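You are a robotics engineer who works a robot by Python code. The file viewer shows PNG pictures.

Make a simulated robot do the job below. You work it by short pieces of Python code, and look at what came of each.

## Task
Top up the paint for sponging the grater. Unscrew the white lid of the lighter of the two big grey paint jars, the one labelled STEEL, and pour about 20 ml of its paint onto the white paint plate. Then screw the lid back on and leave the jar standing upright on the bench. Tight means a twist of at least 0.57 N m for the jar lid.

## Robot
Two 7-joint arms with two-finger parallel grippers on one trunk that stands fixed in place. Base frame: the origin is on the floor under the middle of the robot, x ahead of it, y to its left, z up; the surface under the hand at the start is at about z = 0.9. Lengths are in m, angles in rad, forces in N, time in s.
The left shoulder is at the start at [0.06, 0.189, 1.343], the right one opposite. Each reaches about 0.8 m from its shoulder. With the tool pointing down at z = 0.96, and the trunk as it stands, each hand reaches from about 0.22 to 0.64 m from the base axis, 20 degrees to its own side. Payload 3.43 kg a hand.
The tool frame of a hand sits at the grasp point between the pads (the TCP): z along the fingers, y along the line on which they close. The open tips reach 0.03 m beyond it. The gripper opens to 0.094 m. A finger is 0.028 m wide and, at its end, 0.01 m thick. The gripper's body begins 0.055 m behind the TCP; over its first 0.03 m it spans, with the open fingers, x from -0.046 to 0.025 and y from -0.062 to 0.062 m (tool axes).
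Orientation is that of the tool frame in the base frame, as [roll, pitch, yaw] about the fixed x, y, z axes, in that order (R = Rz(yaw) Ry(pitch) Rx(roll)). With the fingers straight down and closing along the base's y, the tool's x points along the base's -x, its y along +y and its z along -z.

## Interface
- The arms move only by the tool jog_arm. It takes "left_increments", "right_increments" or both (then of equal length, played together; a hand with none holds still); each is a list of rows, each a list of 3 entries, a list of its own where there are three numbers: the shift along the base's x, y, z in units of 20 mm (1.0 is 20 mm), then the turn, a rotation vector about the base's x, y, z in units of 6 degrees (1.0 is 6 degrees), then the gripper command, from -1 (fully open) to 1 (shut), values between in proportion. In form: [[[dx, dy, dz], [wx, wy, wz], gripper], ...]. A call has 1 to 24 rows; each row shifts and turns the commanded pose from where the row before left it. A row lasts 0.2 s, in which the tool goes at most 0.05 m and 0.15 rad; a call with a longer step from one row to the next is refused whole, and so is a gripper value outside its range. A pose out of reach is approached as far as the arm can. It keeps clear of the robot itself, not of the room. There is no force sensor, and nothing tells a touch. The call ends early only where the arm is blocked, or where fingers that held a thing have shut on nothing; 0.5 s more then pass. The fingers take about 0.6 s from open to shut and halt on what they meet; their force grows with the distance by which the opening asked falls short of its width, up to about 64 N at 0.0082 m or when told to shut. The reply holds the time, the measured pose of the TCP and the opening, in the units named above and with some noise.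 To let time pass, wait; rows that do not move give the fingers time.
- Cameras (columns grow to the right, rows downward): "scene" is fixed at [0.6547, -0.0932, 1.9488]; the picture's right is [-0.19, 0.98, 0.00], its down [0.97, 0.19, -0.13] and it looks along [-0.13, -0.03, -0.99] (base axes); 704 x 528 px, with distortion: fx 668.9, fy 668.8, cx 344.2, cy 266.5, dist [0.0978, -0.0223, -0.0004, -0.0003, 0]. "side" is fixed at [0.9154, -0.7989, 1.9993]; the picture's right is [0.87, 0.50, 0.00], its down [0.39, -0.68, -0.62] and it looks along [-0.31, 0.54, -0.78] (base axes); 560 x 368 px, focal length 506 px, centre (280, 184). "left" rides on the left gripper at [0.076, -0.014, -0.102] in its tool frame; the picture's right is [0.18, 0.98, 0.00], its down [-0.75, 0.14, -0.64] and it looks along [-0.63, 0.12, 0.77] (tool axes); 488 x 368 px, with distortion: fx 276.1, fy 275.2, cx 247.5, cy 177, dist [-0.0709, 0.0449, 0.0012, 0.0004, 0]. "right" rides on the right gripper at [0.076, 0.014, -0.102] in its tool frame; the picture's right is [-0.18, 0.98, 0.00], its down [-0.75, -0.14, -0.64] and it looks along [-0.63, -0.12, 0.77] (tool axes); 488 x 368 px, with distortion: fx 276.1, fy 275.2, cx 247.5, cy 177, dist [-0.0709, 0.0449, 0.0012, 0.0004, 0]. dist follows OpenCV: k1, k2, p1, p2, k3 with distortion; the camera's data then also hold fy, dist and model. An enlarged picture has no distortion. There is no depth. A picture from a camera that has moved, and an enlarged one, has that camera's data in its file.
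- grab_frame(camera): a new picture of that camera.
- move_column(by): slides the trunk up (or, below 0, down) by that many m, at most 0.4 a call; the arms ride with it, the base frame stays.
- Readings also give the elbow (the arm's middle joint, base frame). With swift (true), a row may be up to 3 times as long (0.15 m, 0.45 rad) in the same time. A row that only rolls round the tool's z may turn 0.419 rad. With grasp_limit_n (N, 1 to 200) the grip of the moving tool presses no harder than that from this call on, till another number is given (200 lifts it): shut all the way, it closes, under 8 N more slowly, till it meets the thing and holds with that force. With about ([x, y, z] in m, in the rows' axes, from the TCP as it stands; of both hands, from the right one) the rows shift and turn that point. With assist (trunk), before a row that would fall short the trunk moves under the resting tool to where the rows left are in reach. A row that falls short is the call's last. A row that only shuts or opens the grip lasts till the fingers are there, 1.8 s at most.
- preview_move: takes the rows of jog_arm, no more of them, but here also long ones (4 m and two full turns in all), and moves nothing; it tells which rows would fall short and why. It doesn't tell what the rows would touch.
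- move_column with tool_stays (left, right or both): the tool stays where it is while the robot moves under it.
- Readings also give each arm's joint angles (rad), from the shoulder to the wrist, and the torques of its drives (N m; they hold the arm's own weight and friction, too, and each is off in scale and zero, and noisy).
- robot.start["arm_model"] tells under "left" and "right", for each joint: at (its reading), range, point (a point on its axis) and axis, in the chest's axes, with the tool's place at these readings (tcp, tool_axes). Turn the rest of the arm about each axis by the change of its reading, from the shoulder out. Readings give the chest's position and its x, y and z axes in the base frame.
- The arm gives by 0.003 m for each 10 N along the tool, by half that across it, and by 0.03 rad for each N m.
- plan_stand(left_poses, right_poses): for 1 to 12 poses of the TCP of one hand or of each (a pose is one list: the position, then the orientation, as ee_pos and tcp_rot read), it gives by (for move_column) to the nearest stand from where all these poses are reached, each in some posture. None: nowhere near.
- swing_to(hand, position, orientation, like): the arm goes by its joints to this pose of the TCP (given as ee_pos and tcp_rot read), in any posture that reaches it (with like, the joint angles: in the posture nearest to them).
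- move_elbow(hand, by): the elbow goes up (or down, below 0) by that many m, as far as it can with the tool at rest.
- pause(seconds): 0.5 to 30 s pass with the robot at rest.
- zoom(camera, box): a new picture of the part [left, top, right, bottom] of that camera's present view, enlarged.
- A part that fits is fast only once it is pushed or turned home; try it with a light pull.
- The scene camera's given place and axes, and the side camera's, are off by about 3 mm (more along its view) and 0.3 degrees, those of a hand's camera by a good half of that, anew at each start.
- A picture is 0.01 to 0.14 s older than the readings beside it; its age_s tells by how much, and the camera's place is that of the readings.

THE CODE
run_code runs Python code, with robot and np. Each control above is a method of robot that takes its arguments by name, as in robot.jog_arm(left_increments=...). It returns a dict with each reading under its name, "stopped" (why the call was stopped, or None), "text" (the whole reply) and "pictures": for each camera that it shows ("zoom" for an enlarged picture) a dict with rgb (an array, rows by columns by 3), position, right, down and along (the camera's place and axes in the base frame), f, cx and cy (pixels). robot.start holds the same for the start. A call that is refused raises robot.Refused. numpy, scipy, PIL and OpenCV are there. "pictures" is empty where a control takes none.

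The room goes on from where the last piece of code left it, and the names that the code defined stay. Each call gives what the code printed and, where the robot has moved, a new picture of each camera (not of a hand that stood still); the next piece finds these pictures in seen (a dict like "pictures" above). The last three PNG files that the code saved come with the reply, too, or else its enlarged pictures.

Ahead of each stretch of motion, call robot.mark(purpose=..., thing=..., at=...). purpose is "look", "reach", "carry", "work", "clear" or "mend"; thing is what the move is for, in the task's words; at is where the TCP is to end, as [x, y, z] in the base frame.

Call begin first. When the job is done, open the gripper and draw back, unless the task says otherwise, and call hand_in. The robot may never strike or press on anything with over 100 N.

Request:
begin()

```text
The code runs in /workdir/runs/start0.
t: 0.0
left_ee_pos: [0.3771, 0.1712, 1.2113]
left_tcp_rot: [3.141, -0.001, 3.141]
left_gripper_width: 0.094
left_joint angles: [-0.061, 0.192, 0.307, 2.047, 0.0, 0.595, 0.059]
left_joint torques: [-0.31, -8.29, -6.69, -3.42, 0.04, 0.04, 0.03]
left_elbow: [0.1968, 0.1809, 1.6205]
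right_ee_pos: [0.3534, -0.2161, 1.2477]
right_tcp_rot: [-3.14, -0.001, -3.141]
right_gripper_width: 0.094
right_joint angles: [0.091, 0.031, 0.323, 2.089, 0.0, 0.698, -0.089]
right_joint torques: [-0.06, -7.57, -8.17, -3.41, 0.0, -0.1, 0.01]
right_elbow: [0.1546, -0.1946, 1.6388]
trunk travel left (down, up): [-0.915, 0.075]
chest position: [0.0022, -0.0002, 1.3419]
chest axes: [[1.0, -0.0002, -0.0011], [0.0002, 1.0, 0.0001], [0.0011, -0.0001, 1.0]]
at 0 s; pictures: scene, right, left, side
```

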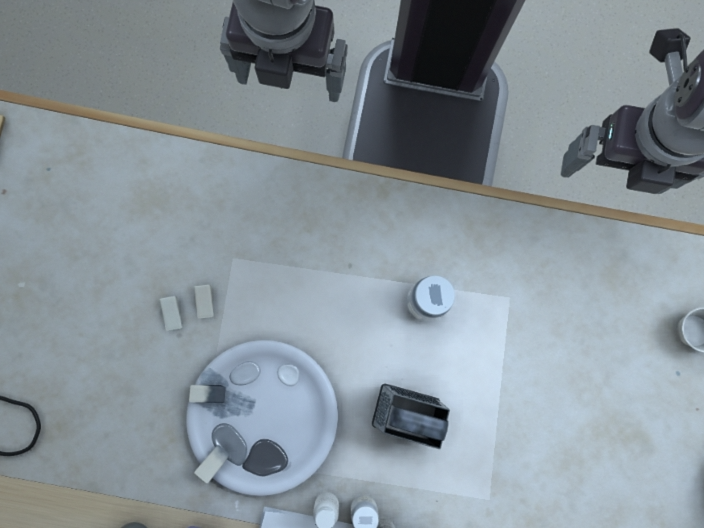

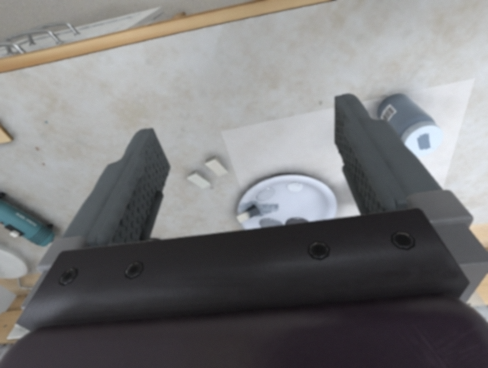

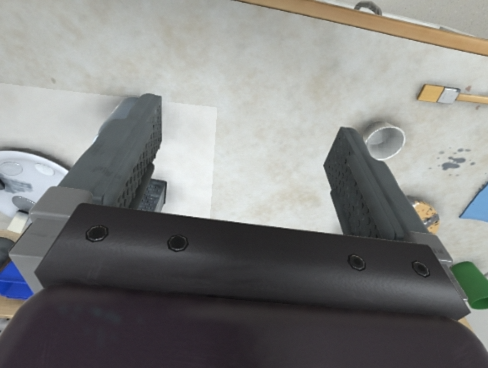

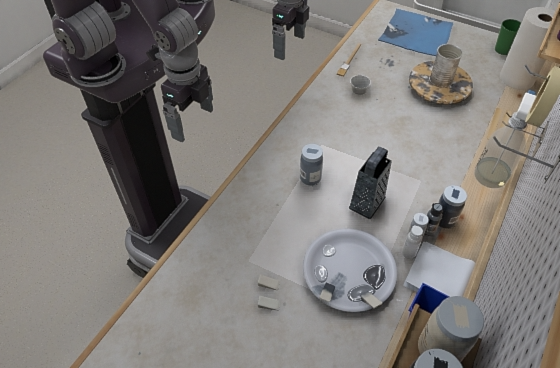

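```python
from PIL import Image
import json
print(robot.start.keys())
print(robot.start['arm_model'])
def zs(cam,box,name):
    r=robot.zoom(camera=cam,box=box)
    p=r['pictures']['zoom']
    Image.fromarray(np.asarray(p['rgb']).astype('uint8')).save(name)
    print(name,{k:v for k,v in p.items() if k!='rgb'},p['rgb'].shape)
    return p
z1=zs('side',[280,130,350,200],'z1.png')
z2=zs('scene',[385,255,475,345],'z2.png')
z3=zs('right',[360,80,460,170],'z3.png')
```

```text
dict_keys(['stopped', 'text', 't', 'left_ee_pos', 'left_tcp_rot', 'left_gripper_width', 'left_joint angles', 'left_joint torques', 'left_elbow', 'right_ee_pos', 'right_tcp_rot', 'right_gripper_width', 'right_joint angles', 'right_joint torques', 'right_elbow', 'trunk travel left (down, up)', 'chest position', 'chest axes', 'pictures', 'arm_model'])
{'left': {'at': [-0.06109, 0.19199, 0.30665, 2.04779, 0.00087, 0.59516, 0.05986], 'range': [[-2.25147, 2.25147], [-0.31416, 2.70526], [-0.45379, 1.65806], [0.03491, 2.56563], [-2.86234, 2.86234], [-2.00713, 0.95993], [-3.00197, 3.00197]], 'point': [[0.0586, 0.189, -0.0996], [0.0585, 0.189, 0.0004], [0.0886, 0.1872, 0.1563], [0.1947, 0.1807, 0.2793], [0.2718, 0.176, 0.2271], [0.3749, 0.1697, 0.075], [0.375, 0.1696, 0.005]], 'axis': [[-0.0011, 0.0001, 1.0], [0.061, 0.9981, -0.0001], [0.061, 0.9981, -0.0001], [0.061, 0.9981, -0.0001], [-0.5606, 0.0343, 0.8274], [0.0604, 0.9982, -0.0005], [-0.0012, 0.0006, 1.0]], 'slides': [False, False, False, False, False, False, False], 'tcp': [0.3752, 0.1695, -0.13], 'tool_axes': [[-1.0, 0.0006, -0.0012], [0.0006, 1.0, -0.0006], [0.0012, -0.0006, -1.0]]}, 'right': {'at': [0.09058, 0.03159, 0.32219, 2.08898, -0.00035, 0.69866, -0.08971], 'range': [[-2.25147, 2.25147], [-0.31416, 2.70526], [-0.45379, 1.65806], [0.03491, 2.56563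], [-2.86234, 2.86234], [-2.00713, 0.95993], [-3.00197, 3.00197]], 'point': [[0.0586, -0.1887, -0.0995], [0.0585, -0.1887, 0.0005], [0.0634, -0.1891, 0.1592], [0.1504, -0.197, 0.2962], [0.2323, -0.2044, 0.2523], [0.3503, -0.2152, 0.1116], [0.3504, -0.2152, 0.0416]], 'axis': [[0.0011, -0.0001, -1.0], [0.0905, 0.9959, 0.0], [0.0905, 0.9959, 0.0], [0.0905, 0.9959, 0.0], [0.6415, -0.0583, -0.7649], [0.0902, 0.9959, -0.0003], [0.0011, -0.0004, -1.0]], 'slides': [False, False, False, False, False, False, False], 'tcp': [0.3505, -0.2152, -0.0934], 'tool_axes': [[-1.0, 0.0006, -0.0011], [0.0006, 1.0, -0.0004], [0.0011, -0.0004, -1.0]]}}
z1.png {'position': array([ 0.9154, -0.7989,  1.9993]), 'right': array([0.8656, 0.5008, 0.    ]), 'down': array([ 0.392 , -0.6774, -0.6225]), 'along': array([-0.3117,  0.5388, -0.7827]), 'f': 2657.7, 'cx': 96.0, 'cy': 283.9, 'age_s': 0.035} (368, 560, 3)
z2.png {'position': array([ 0.6547, -0.0932,  1.9488]), 'right': array([-0.1911,  0.9816,  0.    ]), 'down': array([ 0.9729,  0.1894, -0.1324]), 'along': array([-0.1299, -0.0253, -0.9912]), 'f': 3908.8, 'cx': -147.9, 'cy': 66.9, 'age_s': 0.018} (525, 704, 3)
z3.png {'position': array([ 0.2772, -0.2015,  1.3502]), 'right': array([0.1864, 0.9825, 0.    ]), 'down': array([ 0.7536, -0.1429,  0.6416]), 'along': array([ 0.6304, -0.1196, -0.7671]), 'f': 1102.5, 'cx': -419.5, 'cy': 401.0, 'age_s': 0.018} (372, 488, 3)
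at 0 s; pictures: z1.png, z2.png, z3.png
```

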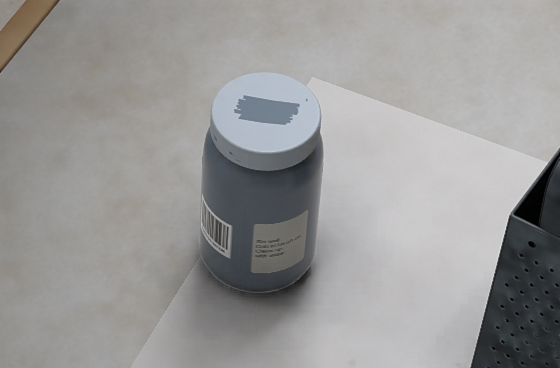

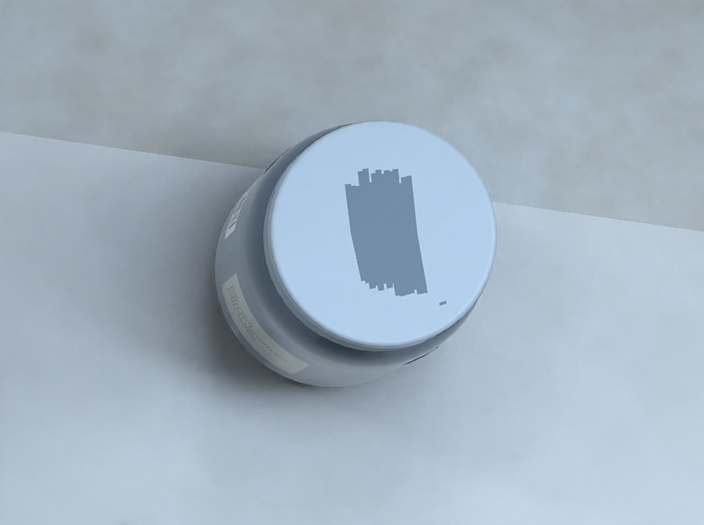

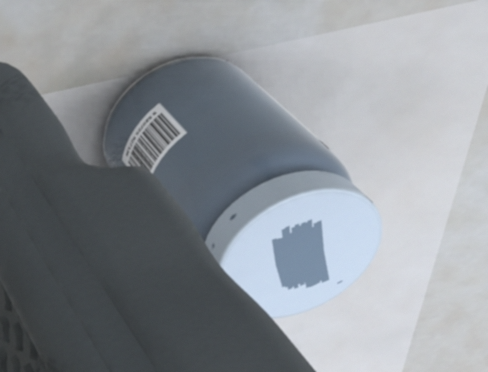

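```python
z4=zs('side',[395,170,495,270],'z4.png')
z5=zs('scene',[160,320,370,520],'z5.png')
z6=zs('side',[240,120,480,330],'z6.png')
```

```text
z4.png {'position': array([ 0.9154, -0.7989,  1.9993]), 'right': array([0.8656, 0.5008, 0.    ]), 'down': array([ 0.392 , -0.6774, -0.6225]), 'along': array([-0.3117,  0.5388, -0.7827]), 'f': 1860.4, 'cx': -327.2, 'cy': 51.5, 'age_s': 0.035} (368, 560, 3)
z5.png {'position': array([ 0.6547, -0.0932,  1.9488]), 'right': array([-0.1911,  0.9816,  0.    ]), 'down': array([ 0.9729,  0.1894, -0.1324]), 'along': array([-0.1299, -0.0253, -0.9912]), 'f': 1780.5, 'cx': 560.8, 'cy': -141.5, 'age_s': 0.018} (525, 704, 3)
z6.png {'position': array([ 0.9154, -0.7989,  1.9993]), 'right': array([0.8656, 0.5008, 0.    ]), 'down': array([ 0.392 , -0.6774, -0.6225]), 'along': array([-0.3117,  0.5388, -0.7827]), 'f': 885.9, 'cx': 139.8, 'cy': 112.2, 'age_s': 0.035} (368, 560, 3)
at 0 s; pictures: z4.png, z5.png, z6.png
```

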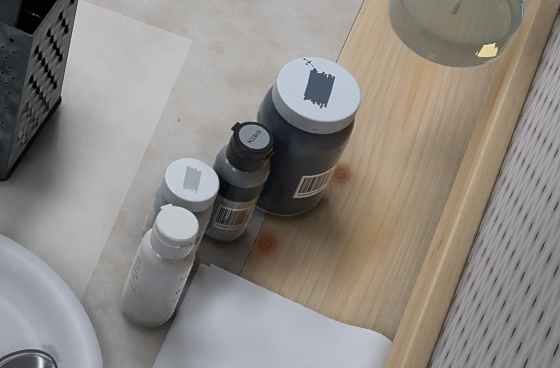

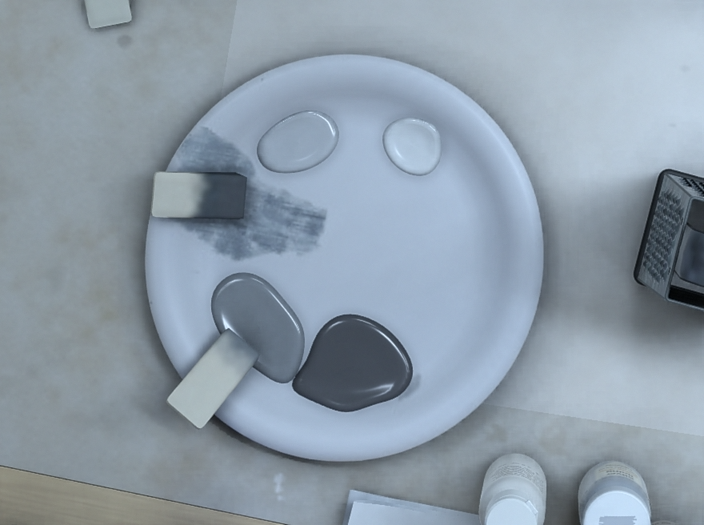

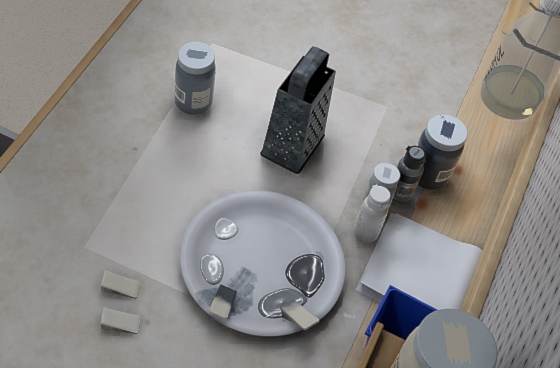

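```python
import cv2
from scipy.spatial.transform import Rotation as Rot
from scipy.optimize import least_squares
def ray(p,u,v):
    fx=p['f'];fy=p.get('fy',fx)
    if 'dist' in p and p['dist'] is not None:
        K=np.array([[fx,0,p['cx']],[0,fy,p['cy']],[0,0,1]])
        x,y=cv2.undistortPoints(np.array([[[u,v]]],float),K,np.array(p['dist'],float))[0,0]
    else: x,y=(u-p['cx'])/fx,(v-p['cy'])/fy
    d=x*np.array(p['right'])+y*np.array(p['down'])+np.array(p['along'])
    return np.array(p['position'],float),d/np.linalg.norm(d)
def onz(p,u,v,z):
    o,d=ray(p,u,v);return o+d*(z-o[2])/d[2]
def tri(*obs):
    A=np.zeros((3,3));b=np.zeros(3);R=[]
    for p,u,v in obs:
        o,d=ray(p,u,v);M=np.eye(3)-np.outer(d,d);A+=M;b+=M@o;R.append((o,M))
    x=np.linalg.solve(A,b);return x,[round(float(np.linalg.norm(M@(x-o))),4) for o,M in R]
def proj(p,X):
    X=np.atleast_2d(X)-np.array(p['position'])
    c=np.stack([X@np.array(p['right']),X@np.array(p['down']),X@np.array(p['along'])],1)
    fx=p['f'];fy=p.get('fy',fx)
    K=np.array([[fx,0,p['cx']],[0,fy,p['cy']],[0,0,1]],float)
    d=np.array(p['dist'],float) if p.get('dist') is not None else np.zeros(5)
    return cv2.projectPoints(c,np.zeros(3),np.zeros(3),K,d)[0][:,0]
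np.set_printoptions(precision=4,suppress=True)
print(tri((z2,383,233),(z1,266,111)))
print(tri((z2,383,233),(z1,266,111),(z3,298,252)))
print('spot',tri((z2,443,303),(z1,306.5,100),(z3,339,282)))
S=robot.start['pictures']
print({k:v for k,v in S['scene'].items() if k!='rgb'})
# paper corners
print(tri((S['scene'],233,259),(S['side'],249,260),(S['right'],221,130)))
print(tri((S['scene'],510,297),(z1,312,78),(S['right'],475,79),(S['left'],217,107)))
print(tri((S['scene'],490,499),(z4,193,41)))
z7=zs('left',[60,70,200,210],'z7.png')
z8=zs('scene',[350,360,470,470],'z8.png')
z9=zs('side',[330,135,410,225],'z9.png')
```

```text
(array([0.5455, 0.0142, 1.0187]), [0.0025, 0.0025])
(array([0.5421, 0.0179, 1.0072]), [0.0046, 0.0046, 0.0034])
spot (array([0.5567, 0.0343, 1.009 ]), [0.004, 0.0039, 0.0028])
{'position': array([ 0.6547, -0.0932,  1.9488]), 'right': array([-0.1911,  0.9816,  0.    ]), 'down': array([ 0.9729,  0.1894, -0.1324]), 'along': array([-0.1299, -0.0253, -0.9912]), 'f': 668.9, 'cx': 344.2, 'cy': 266.5, 'fy': 668.8, 'dist': array([ 0.0978, -0.0223, -0.0004, -0.0003,  0.    ]), 'model': 'radial', 'age_s': 0.018}
(array([ 0.5327, -0.2948,  0.8984]), [0.0062, 0.0058, 0.0076])
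(array([0.5094, 0.1441, 0.8976]), [0.0052, 0.0038, 0.0013, 0.0049])
(array([0.8162, 0.1575, 0.9087]), [0.0015, 0.0015])
z7.png {'position': array([0.3014, 0.154 , 1.313 ]), 'right': array([-0.1827,  0.9832, -0.0013]), 'down': array([0.7546, 0.1412, 0.6407]), 'along': array([ 0.6302,  0.116 , -0.7678]), 'f': 711.4, 'cx': 554.0, 'cy': 285.2, 'age_s': 0.025} (372, 488, 3)
z8.png {'position': array([ 0.6547, -0.0932,  1.9488]), 'right': array([-0.1911,  0.9816,  0.    ]), 'down': array([ 0.9729,  0.1894, -0.1324]), 'along': array([-0.1299, -0.0253, -0.9912]), 'f': 3229.0, 'cx': 35.9, 'cy': -449.5, 'age_s': 0.018} (525, 704, 3)
z9.png {'position': array([ 0.9154, -0.7989,  1.9993]), 'right': array([0.8656, 0.5008, 0.    ]), 'down': array([ 0.392 , -0.6774, -0.6225]), 'along': array([-0.3117,  0.5388, -0.7827]), 'f': 2067.1, 'cx': -88.0, 'cy': 200.4, 'age_s': 0.035} (368, 560, 3)
at 0 s; pictures: z7.png, z8.png, z9.png
```

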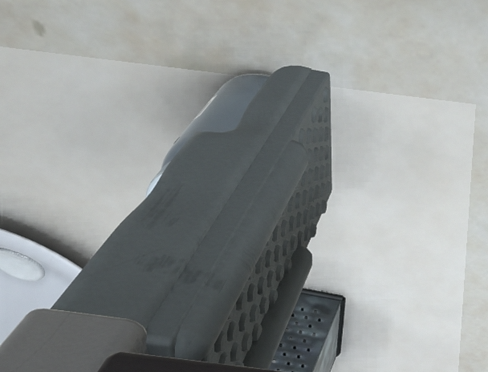

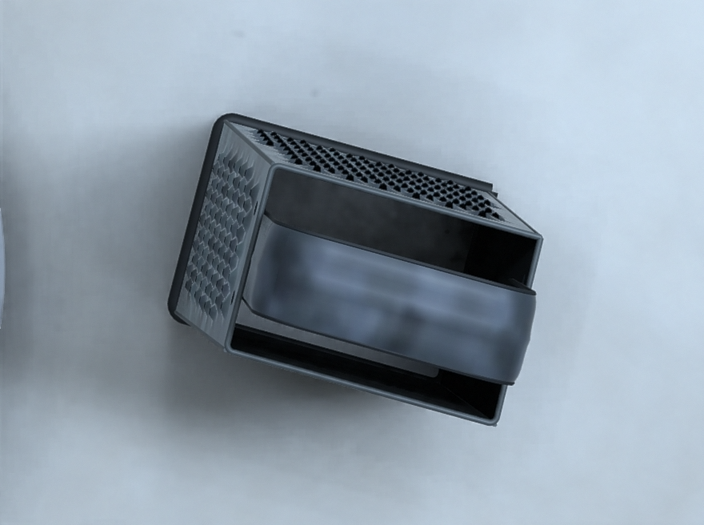

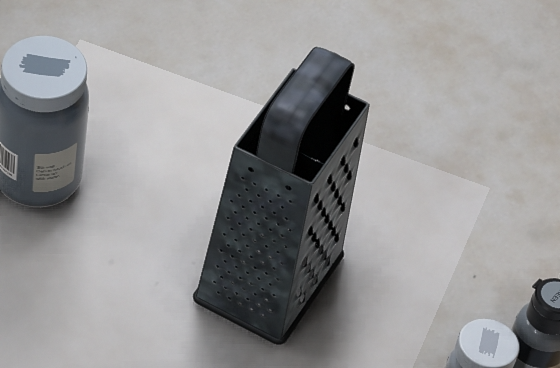

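```python
g1=zs('side',[130,30,250,150],'g1.png')
g2=zs('scene',[540,10,704,210],'g2.png')
g3=zs('scene',[200,0,370,120],'g3.png')
```

```text
g1.png {'position': array([ 0.9154, -0.7989,  1.9993]), 'right': array([0.8656, 0.5008, 0.    ]), 'down': array([ 0.392 , -0.6774, -0.6225]), 'along': array([-0.3117,  0.5388, -0.7827]), 'f': 1550.3, 'cx': 556.0, 'cy': 472.3, 'age_s': 0.035} (368, 560, 3)
g2.png {'position': array([ 0.6547, -0.0932,  1.9488]), 'right': array([-0.1911,  0.9816,  0.    ]), 'down': array([ 0.9729,  0.1894, -0.1324]), 'along': array([-0.1299, -0.0253, -0.9912]), 'f': 1789.2, 'cx': -239.0, 'cy': 671.9, 'age_s': 0.018} (525, 704, 3)
g3.png {'position': array([ 0.6547, -0.0932,  1.9488]), 'right': array([-0.1911,  0.9816,  0.    ]), 'down': array([ 0.9729,  0.1894, -0.1324]), 'along': array([-0.1299, -0.0253, -0.9912]), 'f': 2793.7, 'cx': 596.5, 'cy': 1097.4, 'age_s': 0.018} (525, 704, 3)
at 0 s; pictures: g1.png, g2.png, g3.png
```

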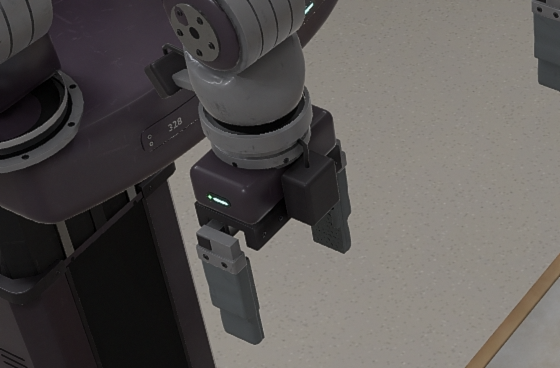

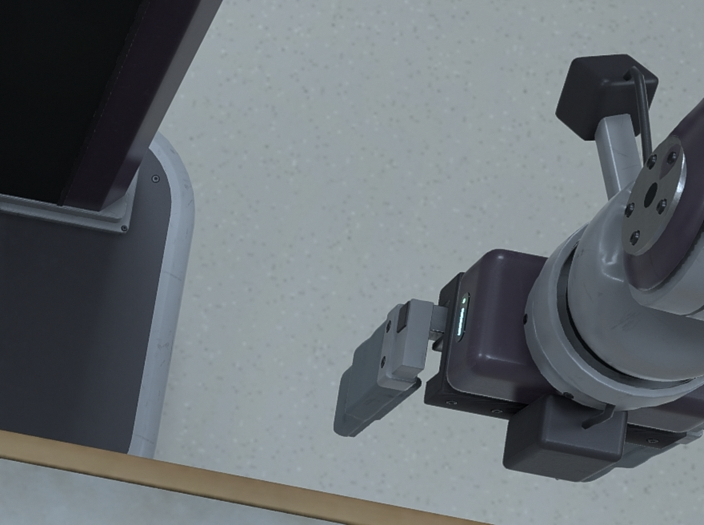

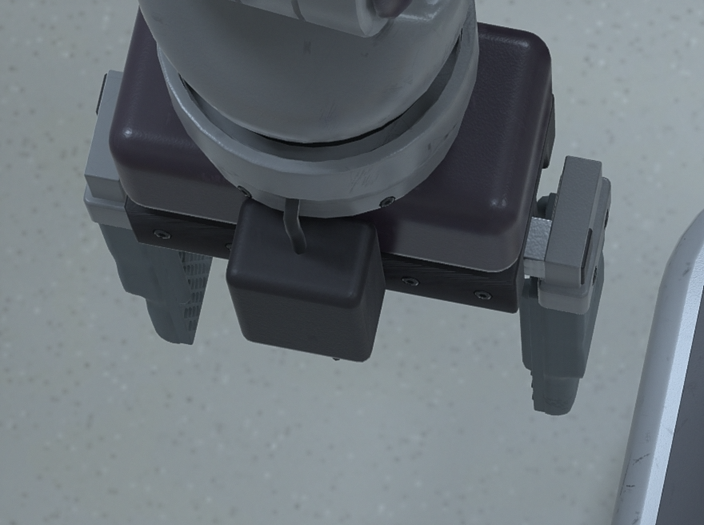

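```python
def zq(cam,box): return robot.zoom(camera=cam,box=[int(b) for b in box])['pictures']['zoom']
def save(a,name): Image.fromarray(np.clip(np.asarray(a),0,255).astype('uint8')).save(name)
def zoom_at(cam,P,X,half):
    u,v=proj(P,X)[0]; H,W=P['rgb'].shape[:2]
    hw=half*W/H
    box=[max(0,u-hw),max(0,v-half),min(W,u+hw),min(H,v+half)]
    return zq(cam,box)
def ortho(p,c,size,res=0.0004,z=None):
    n=int(size/res); g=(np.arange(n)-n/2)*res
    XX,YY=np.meshgrid(g+c[0],g+c[1],indexing='ij')
    uv=proj(p,np.stack([XX.ravel(),YY.ravel(),np.full(n*n,c[2])],1)).reshape(n,n,2).astype('float32')
    return cv2.remap(np.asarray(p['rgb']).astype('uint8'),uv[...,0],uv[...,1],cv2.INTER_LINEAR)
pts=[(0.5327,-0.2948,0.9),(0.5094,0.1441,0.9),(0.8162,0.1575,0.9),tuple(onz(S['scene'],351,265,0.9)),tuple(onz(S['scene'],186,315,0.9)),tuple(onz(S['scene'],678,374,0.9)),tuple(onz(S['scene'],4,191,0.9))]
ZZ={};rows=[]
for cam in ['scene','side','left','right']:
    row=[]
    for i,X in enumerate(pts):
        u,v=proj(S[cam],X)[0];H,W=S[cam]['rgb'].shape[:2]
        if 0<u<W and 0<v<H:
            p=zoom_at(cam,S[cam],X,H/12);ZZ[cam,i]=p
            o=ortho(p,X,0.08).astype(float)
            m=o.sum(2)>0
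            o=(o-o[m].mean(0))/ (o[m].std(0).mean())*45+140
        else:o=np.zeros((200,200,3))
        row.append(o)
    rows.append(np.hstack(row))
save(np.vstack(rows),'o.png');print(np.array(pts))
```

```text
[[ 0.5327 -0.2948  0.9   ]
 [ 0.5094  0.1441  0.9   ]
 [ 0.8162  0.1575  0.9   ]
 [ 0.5128 -0.1099  0.9   ]
 [ 0.6392 -0.3473  0.9   ]
 [ 0.5819  0.4074  0.9   ]
 [ 0.502  -0.6662  0.9   ]]
at 0 s; pictures: o.png
```

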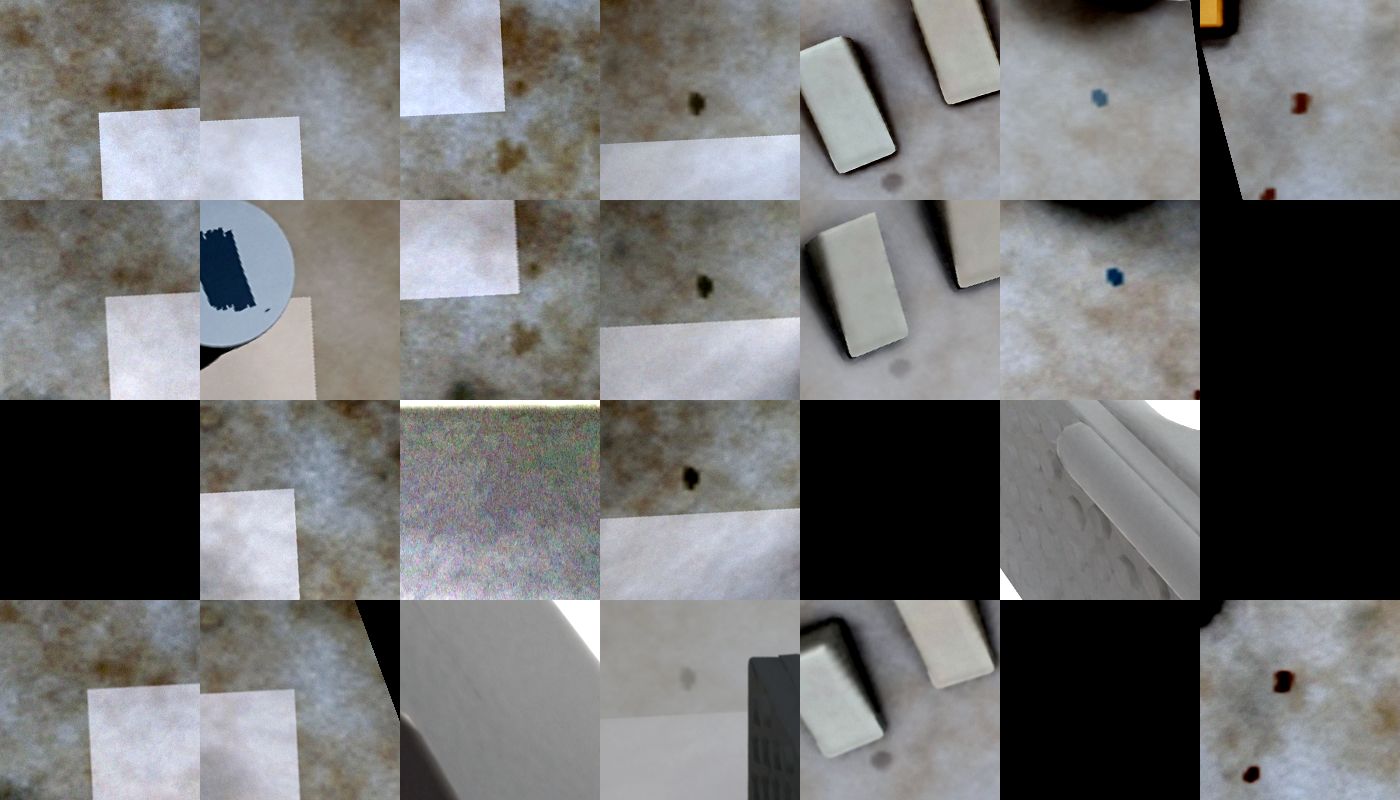

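```python
T={0:{'scene':(99,113),'side':(106,97),'right':(87,89)},1:{'scene':(99.5,116.5),'side':(111,97),'left':(94,89),'right':(94.5,89)},
2:{'scene':(105,111),'side':(119,93)},3:{'scene':(96.5,103.5),'side':(105,86),'left':(91,77.5),'right':(88,78)},
4:{'scene':(92.5,182),'side':(99.5,167.5),'right':(81.5,160)},5:{'scene':(99.5,98),'side':(115,76.5)},6:{'scene':(101,103),'right':(83.5,82)}}
obs=[]
for i,d in T.items():
    for cam,(c,r) in d.items():
        X=np.array(pts[i])+[(r-100)*.0004,(c-100)*.0004,0]
        obs.append((cam,i,ZZ[cam,i],proj(ZZ[cam,i],X)[0]))
obs+=[('scene',7,z2,(443,303)),('side',7,z1,(306.5,100)),('right',7,z3,(339,282))]
cams=['scene','side','left','right']
def corr(p,c):
    A=np.stack([p['right'],p['down'],p['along']],1).astype(float)
    A2=A@Rot.from_rotvec(c[3:]).as_matrix()
    q=dict(p);q['position']=np.array(p['position'])+A@c[:3];q['right'],q['down'],q['along']=A2.T
    return q
sig={'scene':np.array([.002,.002,.004,.004,.004,.004]),'side':np.array([.002,.002,.004,.004,.004,.004]),'left':np.array([.0012,.0012,.002,.0025,.0025,.0025]),'right':np.array([.0012,.0012,.002,.0025,.0025,.0025])}
def res(x):
    C={c:x[6*i:6*i+6] for i,c in enumerate(cams)};zb=x[24];P=x[25:39].reshape(7,2);L=x[39:42]
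    r=[]
    for cam,i,p,uv in obs:
        X=L if i==7 else np.r_[P[i],zb]
        o,d=ray(corr(p,C[cam]),*uv);e=np.cross(d,X-o);r+=list(e/0.0004)
    for c in cams:r+=list(C[c]/sig[c])
    r.append((zb-0.9)/0.005)
    return np.array(r)
x0=np.r_[np.zeros(24),0.9,np.array(pts)[:,:2].ravel(),.556,.034,1.009]
sol=least_squares(res,x0,x_scale=0.001,diff_step=None);x=sol.x
CC={c:x[6*i:6*i+6] for i,c in enumerate(cams)}
cov=np.linalg.inv(sol.jac.T@sol.jac)
print(CC,x[24],x[39:],np.sqrt(np.diag(cov))[[24,39,40,41]],sol.cost)
j1=zq('side',[265,135,358,196]);j2=zq('scene',[373,255,490,343]);j3=zq('right',[366,88,456,156])
for n,p in (('j1',j1),('j2',j2),('j3',j3)): save(cv2.resize(np.asarray(p['rgb']).astype('uint8'),None,fx=2.5,fy=2.5,interpolation=cv2.INTER_CUBIC),n+'.png')
```

```text
{'scene': array([-0.0008, -0.0019, -0.0012,  0.0074, -0.0004, -0.0033]), 'side': array([-0.0009,  0.0007, -0.0022, -0.0018, -0.0032,  0.0014]), 'left': array([-0.0001,  0.0004, -0.0003, -0.0007, -0.0004, -0.0007]), 'right': array([ 0.001 , -0.0002,  0.0016, -0.0009,  0.0003, -0.0002])} 0.9002657089516827 [0.552  0.0304 1.0112] [0.0018 0.0013 0.0011 0.0016] 5.5422887088218475
at 0 s; pictures: j1.png, j2.png, j3.png
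```

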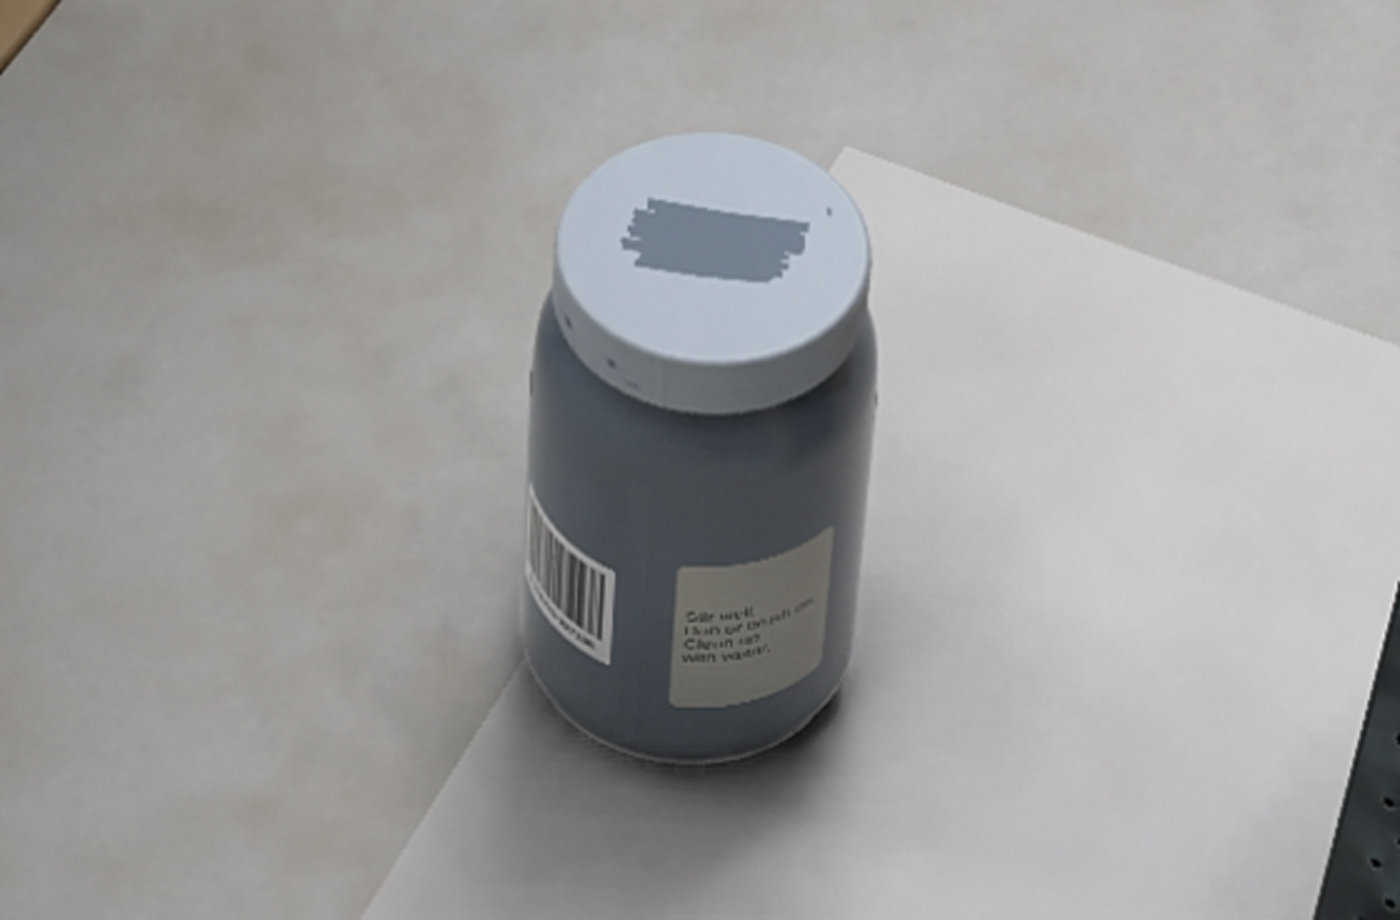

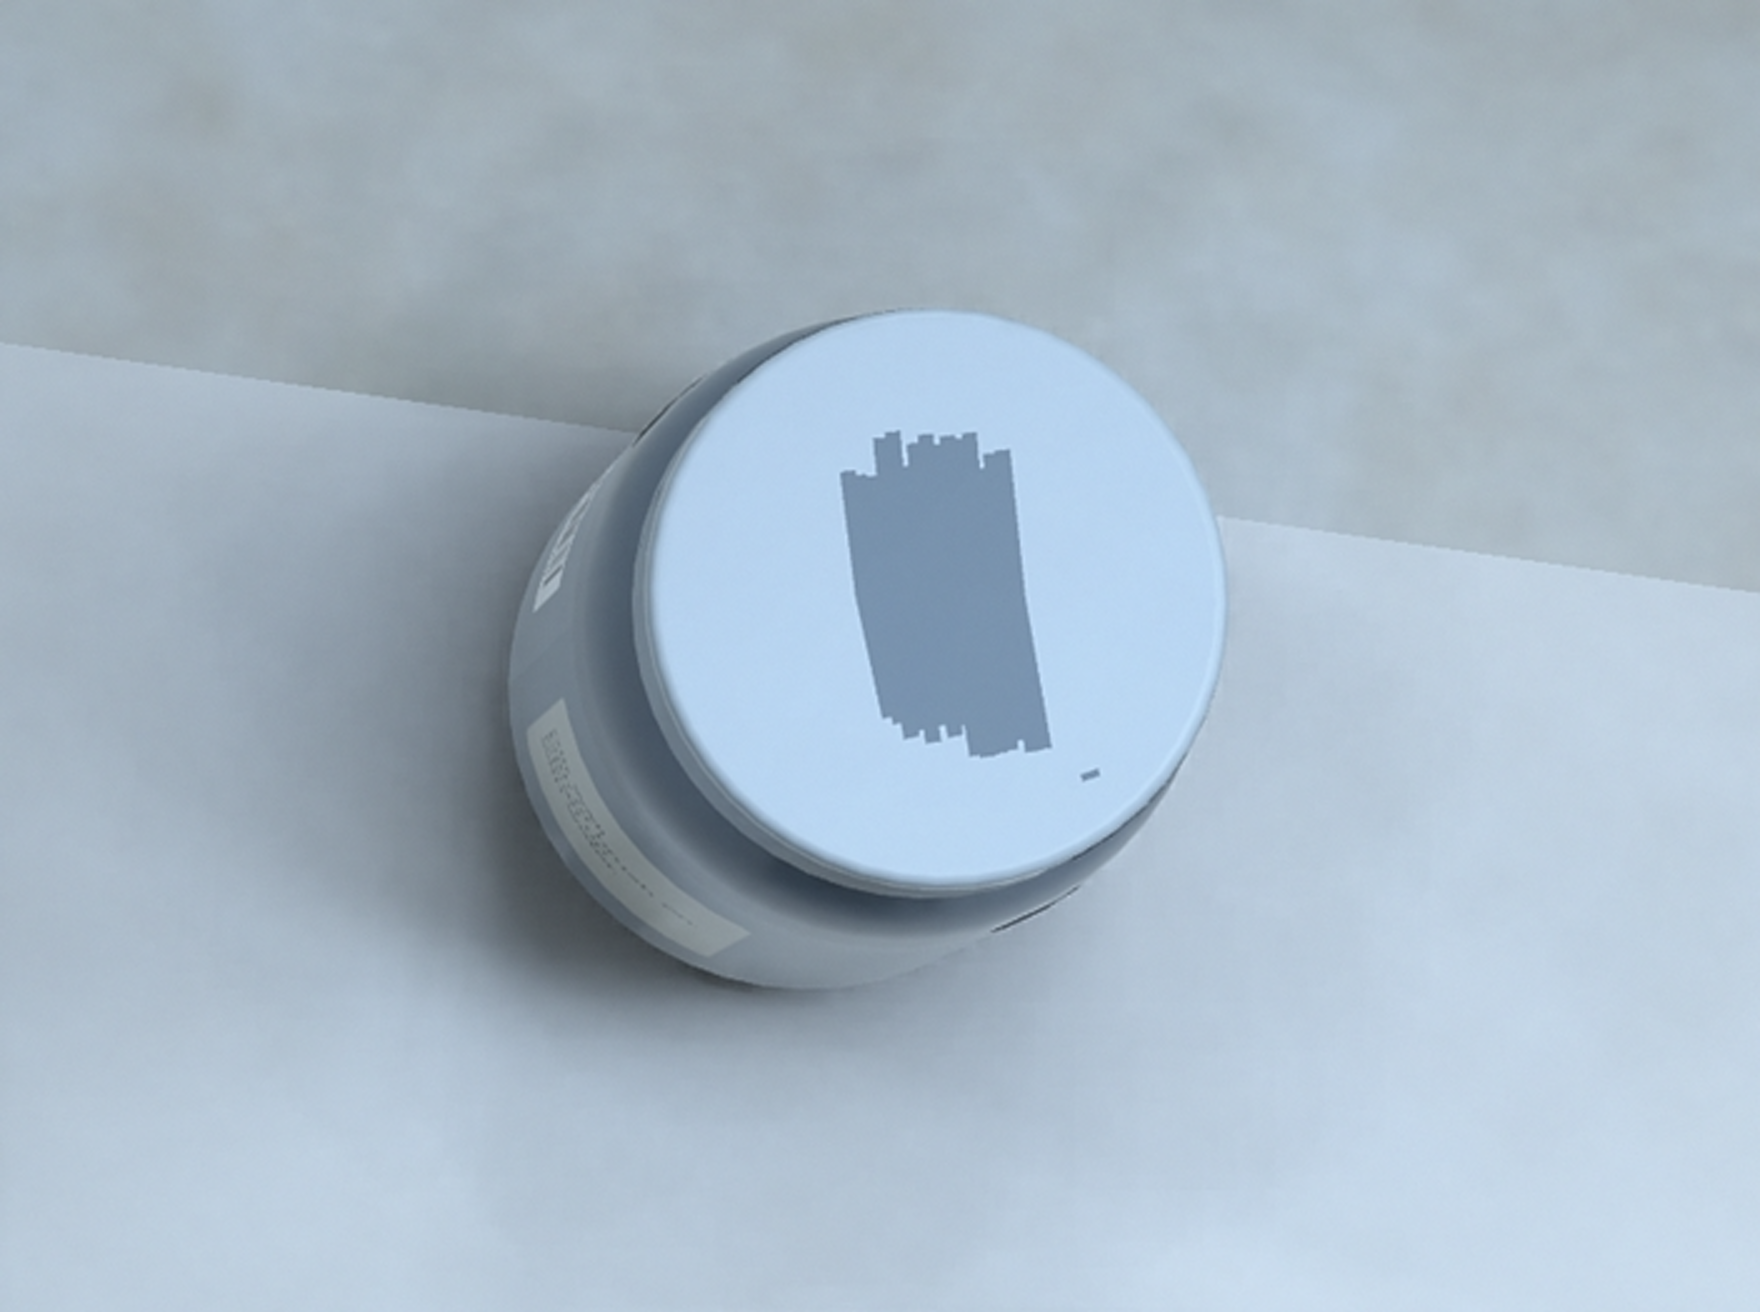

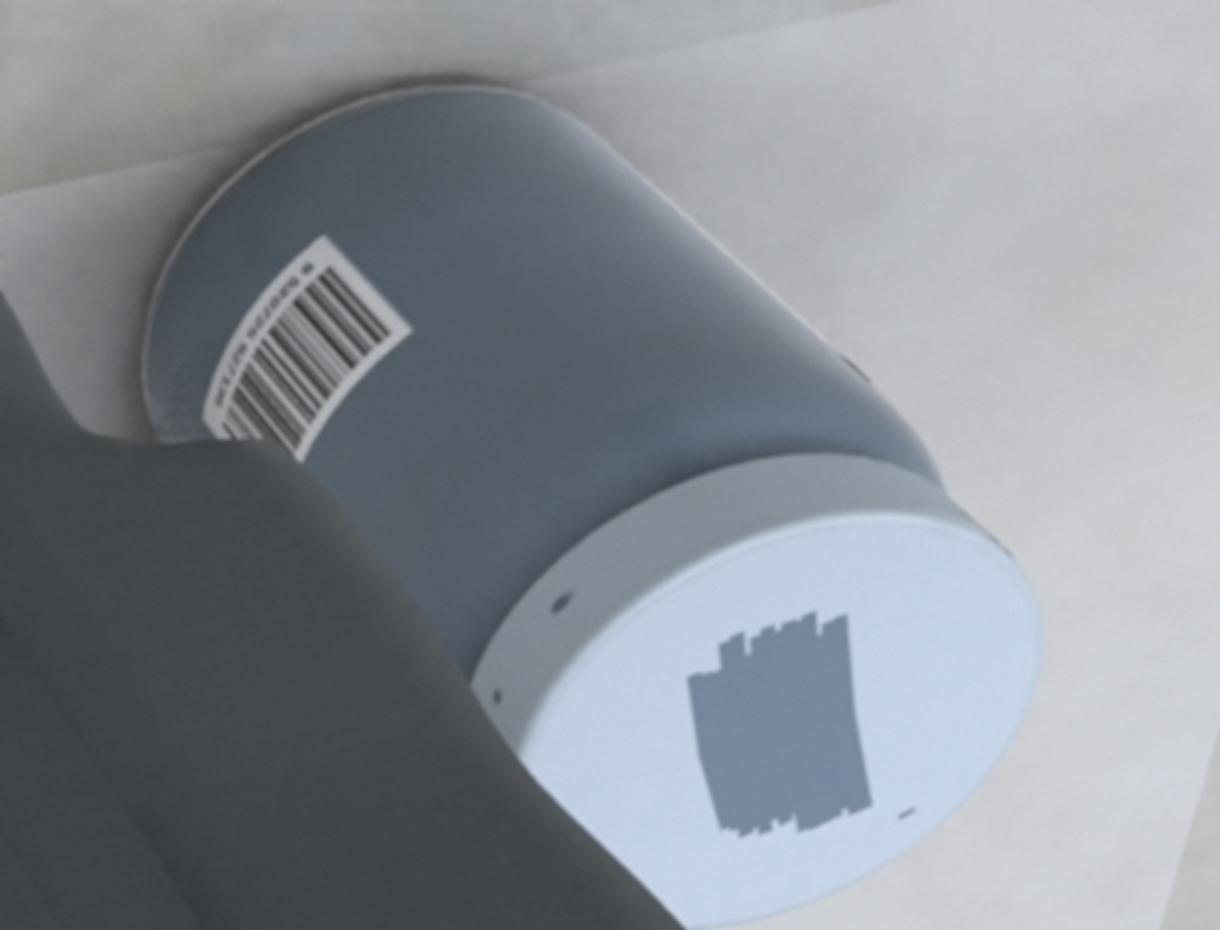

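```python
def C(p,cam): return corr(p,CC[cam])
J1,J2,J3=C(j1,'side'),C(j2,'scene'),C(j3,'right')
def circfit(P):
    P=np.array(P)[:,:2];A=np.c_[2*P,np.ones(len(P))];s=np.linalg.lstsq(A,(P**2).sum(1),rcond=None)[0]
    r=np.sqrt(s[2]+s[0]**2+s[1]**2);return s[:2],r,np.abs(np.linalg.norm(P-s[:2],axis=1)-r).max()
k=2.5
print('lid top scene',circfit([onz(J2,u/k,v/k,1.0105) for u,v in [(935,309),(1227,595),(937,885),(649,595),(1140,393),(735,800)]]))
print('lid top side',circfit([onz(J1,u/k,v/k,1.0105) for u,v in [(710,132),(870,248),(712,364),(556,248)]]))
print('lid top right',circfit([onz(J3,u/k,v/k,1.0105) for u,v in [(880,513),(1043,640),(522,752),(690,929),(650,590),(915,840)]]))
def circ(c,r,z,n=90):
    a=np.linspace(0,2*np.pi,n);return np.stack([c[0]+r*np.cos(a),c[1]+r*np.sin(a),np.full(n,z)],1)
def overlay(p,curves,name,k=2.5):
    im=cv2.resize(np.asarray(p['rgb']).astype('uint8'),None,fx=k,fy=k,interpolation=cv2.INTER_CUBIC)
    cols=[(255,0,0),(0,255,0),(255,255,0),(255,0,255),(0,255,255),(255,128,0)]
    for i,cv_ in enumerate(curves):
        for u,v in proj(p,cv_):
            if abs(u)<1e4 and abs(v)<1e4: cv2.circle(im,(int(round((u)*k)),int(round((v)*k))),1,cols[i%6],-1)
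    save(im,name)
jc=np.array([0.5390,0.0172])
cs=[circ(jc,.0278,1.0105),circ(jc,.0278,0.9975),circ(jc,.0315,0.980),circ(jc,.0315,0.903)]
overlay(J1,cs,'j1.png');overlay(J2,cs,'j2.png',1.6);overlay(J3,cs,'j3.png')
Z5=C(z5,'scene');Z6=C(z6,'side');Z8=C(z8,'scene');Z9=C(z9,'side');Z4=C(z4,'side')
for z in (0.91,0.915,0.92):
    print(z,circfit([onz(Z5,u,v,z) for u,v in [(350,54),(543,260),(345,461),(146,255)]]),circfit([onz(Z6,u,v,z) for u,v in [(263,191),(345,262),(263,334),(181,258)]]))
print('grater top corners',tri((Z8,272,165),(Z9,235,147)),tri((Z8,227,351),(Z9,310,182)),tri((Z8,496,425),(Z9,369,105)),tri((Z8,542,237),(Z9,293,69)))
print('handle',tri((Z8,514,383),(Z9,354,63)))
print('grater base',[onz(Z8,u,v,.903) for u,v in [(220,113),(168,318),(497,185)]])
print('bottles',tri((C(S['scene'],'scene'),325,519),(Z4,176,225)),tri((C(S['scene'],'scene'),365,519),(Z4,192,181)))
print('plate feats',[onz(Z5,u,v,.904) for u,v in [(412,147),(298,142),(353,363),(258,325),(410,250)]])
```

```text
lid top scene (array([0.5379, 0.0135]), np.float64(0.027376825544957326), np.float64(8.276914784663067e-05))
lid top side (array([0.538 , 0.0135]), np.float64(0.027370267255450796), np.float64(7.941001074281834e-05))
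lid top right (array([0.5381, 0.0137]), np.float64(0.027192497197192356), np.float64(0.00024680672249399044))
0.91 (array([ 0.7576, -0.1997]), np.float64(0.1137745746126065), np.float64(0.0002019959079546524)) (array([ 0.7568, -0.1941]), np.float64(0.11273277315403546), np.float64(0.0007243385641755723))
0.915 (array([ 0.7571, -0.1992]), np.float64(0.11322769689695772), np.float64(0.0002010249787200019)) (array([ 0.7575, -0.1969]), np.float64(0.11221591419267937), np.float64(0.0007210176055270634))
0.92 (array([ 0.7566, -0.1987]), np.float64(0.11268081918130438), np.float64(0.00020005404947996686)) (array([ 0.7582, -0.1997]), np.float64(0.11169905523132795), np.float64(0.0007176966468792068))
grater top corners (array([ 0.6829, -0.0226,  1.0541]), [0.0002, 0.0002]) (array([ 0.7332, -0.0258,  1.0554]), [0.0006, 0.0006]) (array([0.7391, 0.0496, 1.0524]), [0.0001, 0.0001]) (array([0.6876, 0.0531, 1.0531]), [0.0001, 0.0001])
handle (array([0.7247, 0.0472, 1.0846]), [0.0001, 0.0001])
grater base [array([ 0.6749, -0.03  ,  0.903 ]), array([ 0.741 , -0.0342,  0.903 ]), array([0.68  , 0.0609, 0.903 ])]
bottles (array([ 0.8638, -0.0788,  0.9999]), [0.0004, 0.0004]) (array([ 0.8588, -0.0241,  0.9766]), [0.0011, 0.0011])
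plate feats [array([ 0.691 , -0.1748,  0.904 ]), array([ 0.701 , -0.2403,  0.904 ]), array([ 0.8166, -0.1828,  0.904 ]), array([ 0.8065, -0.2405,  0.904 ]), array([ 0.7485, -0.1639,  0.904 ])]
at 0 s; pictures: j1.png, j2.png, j3.png
```

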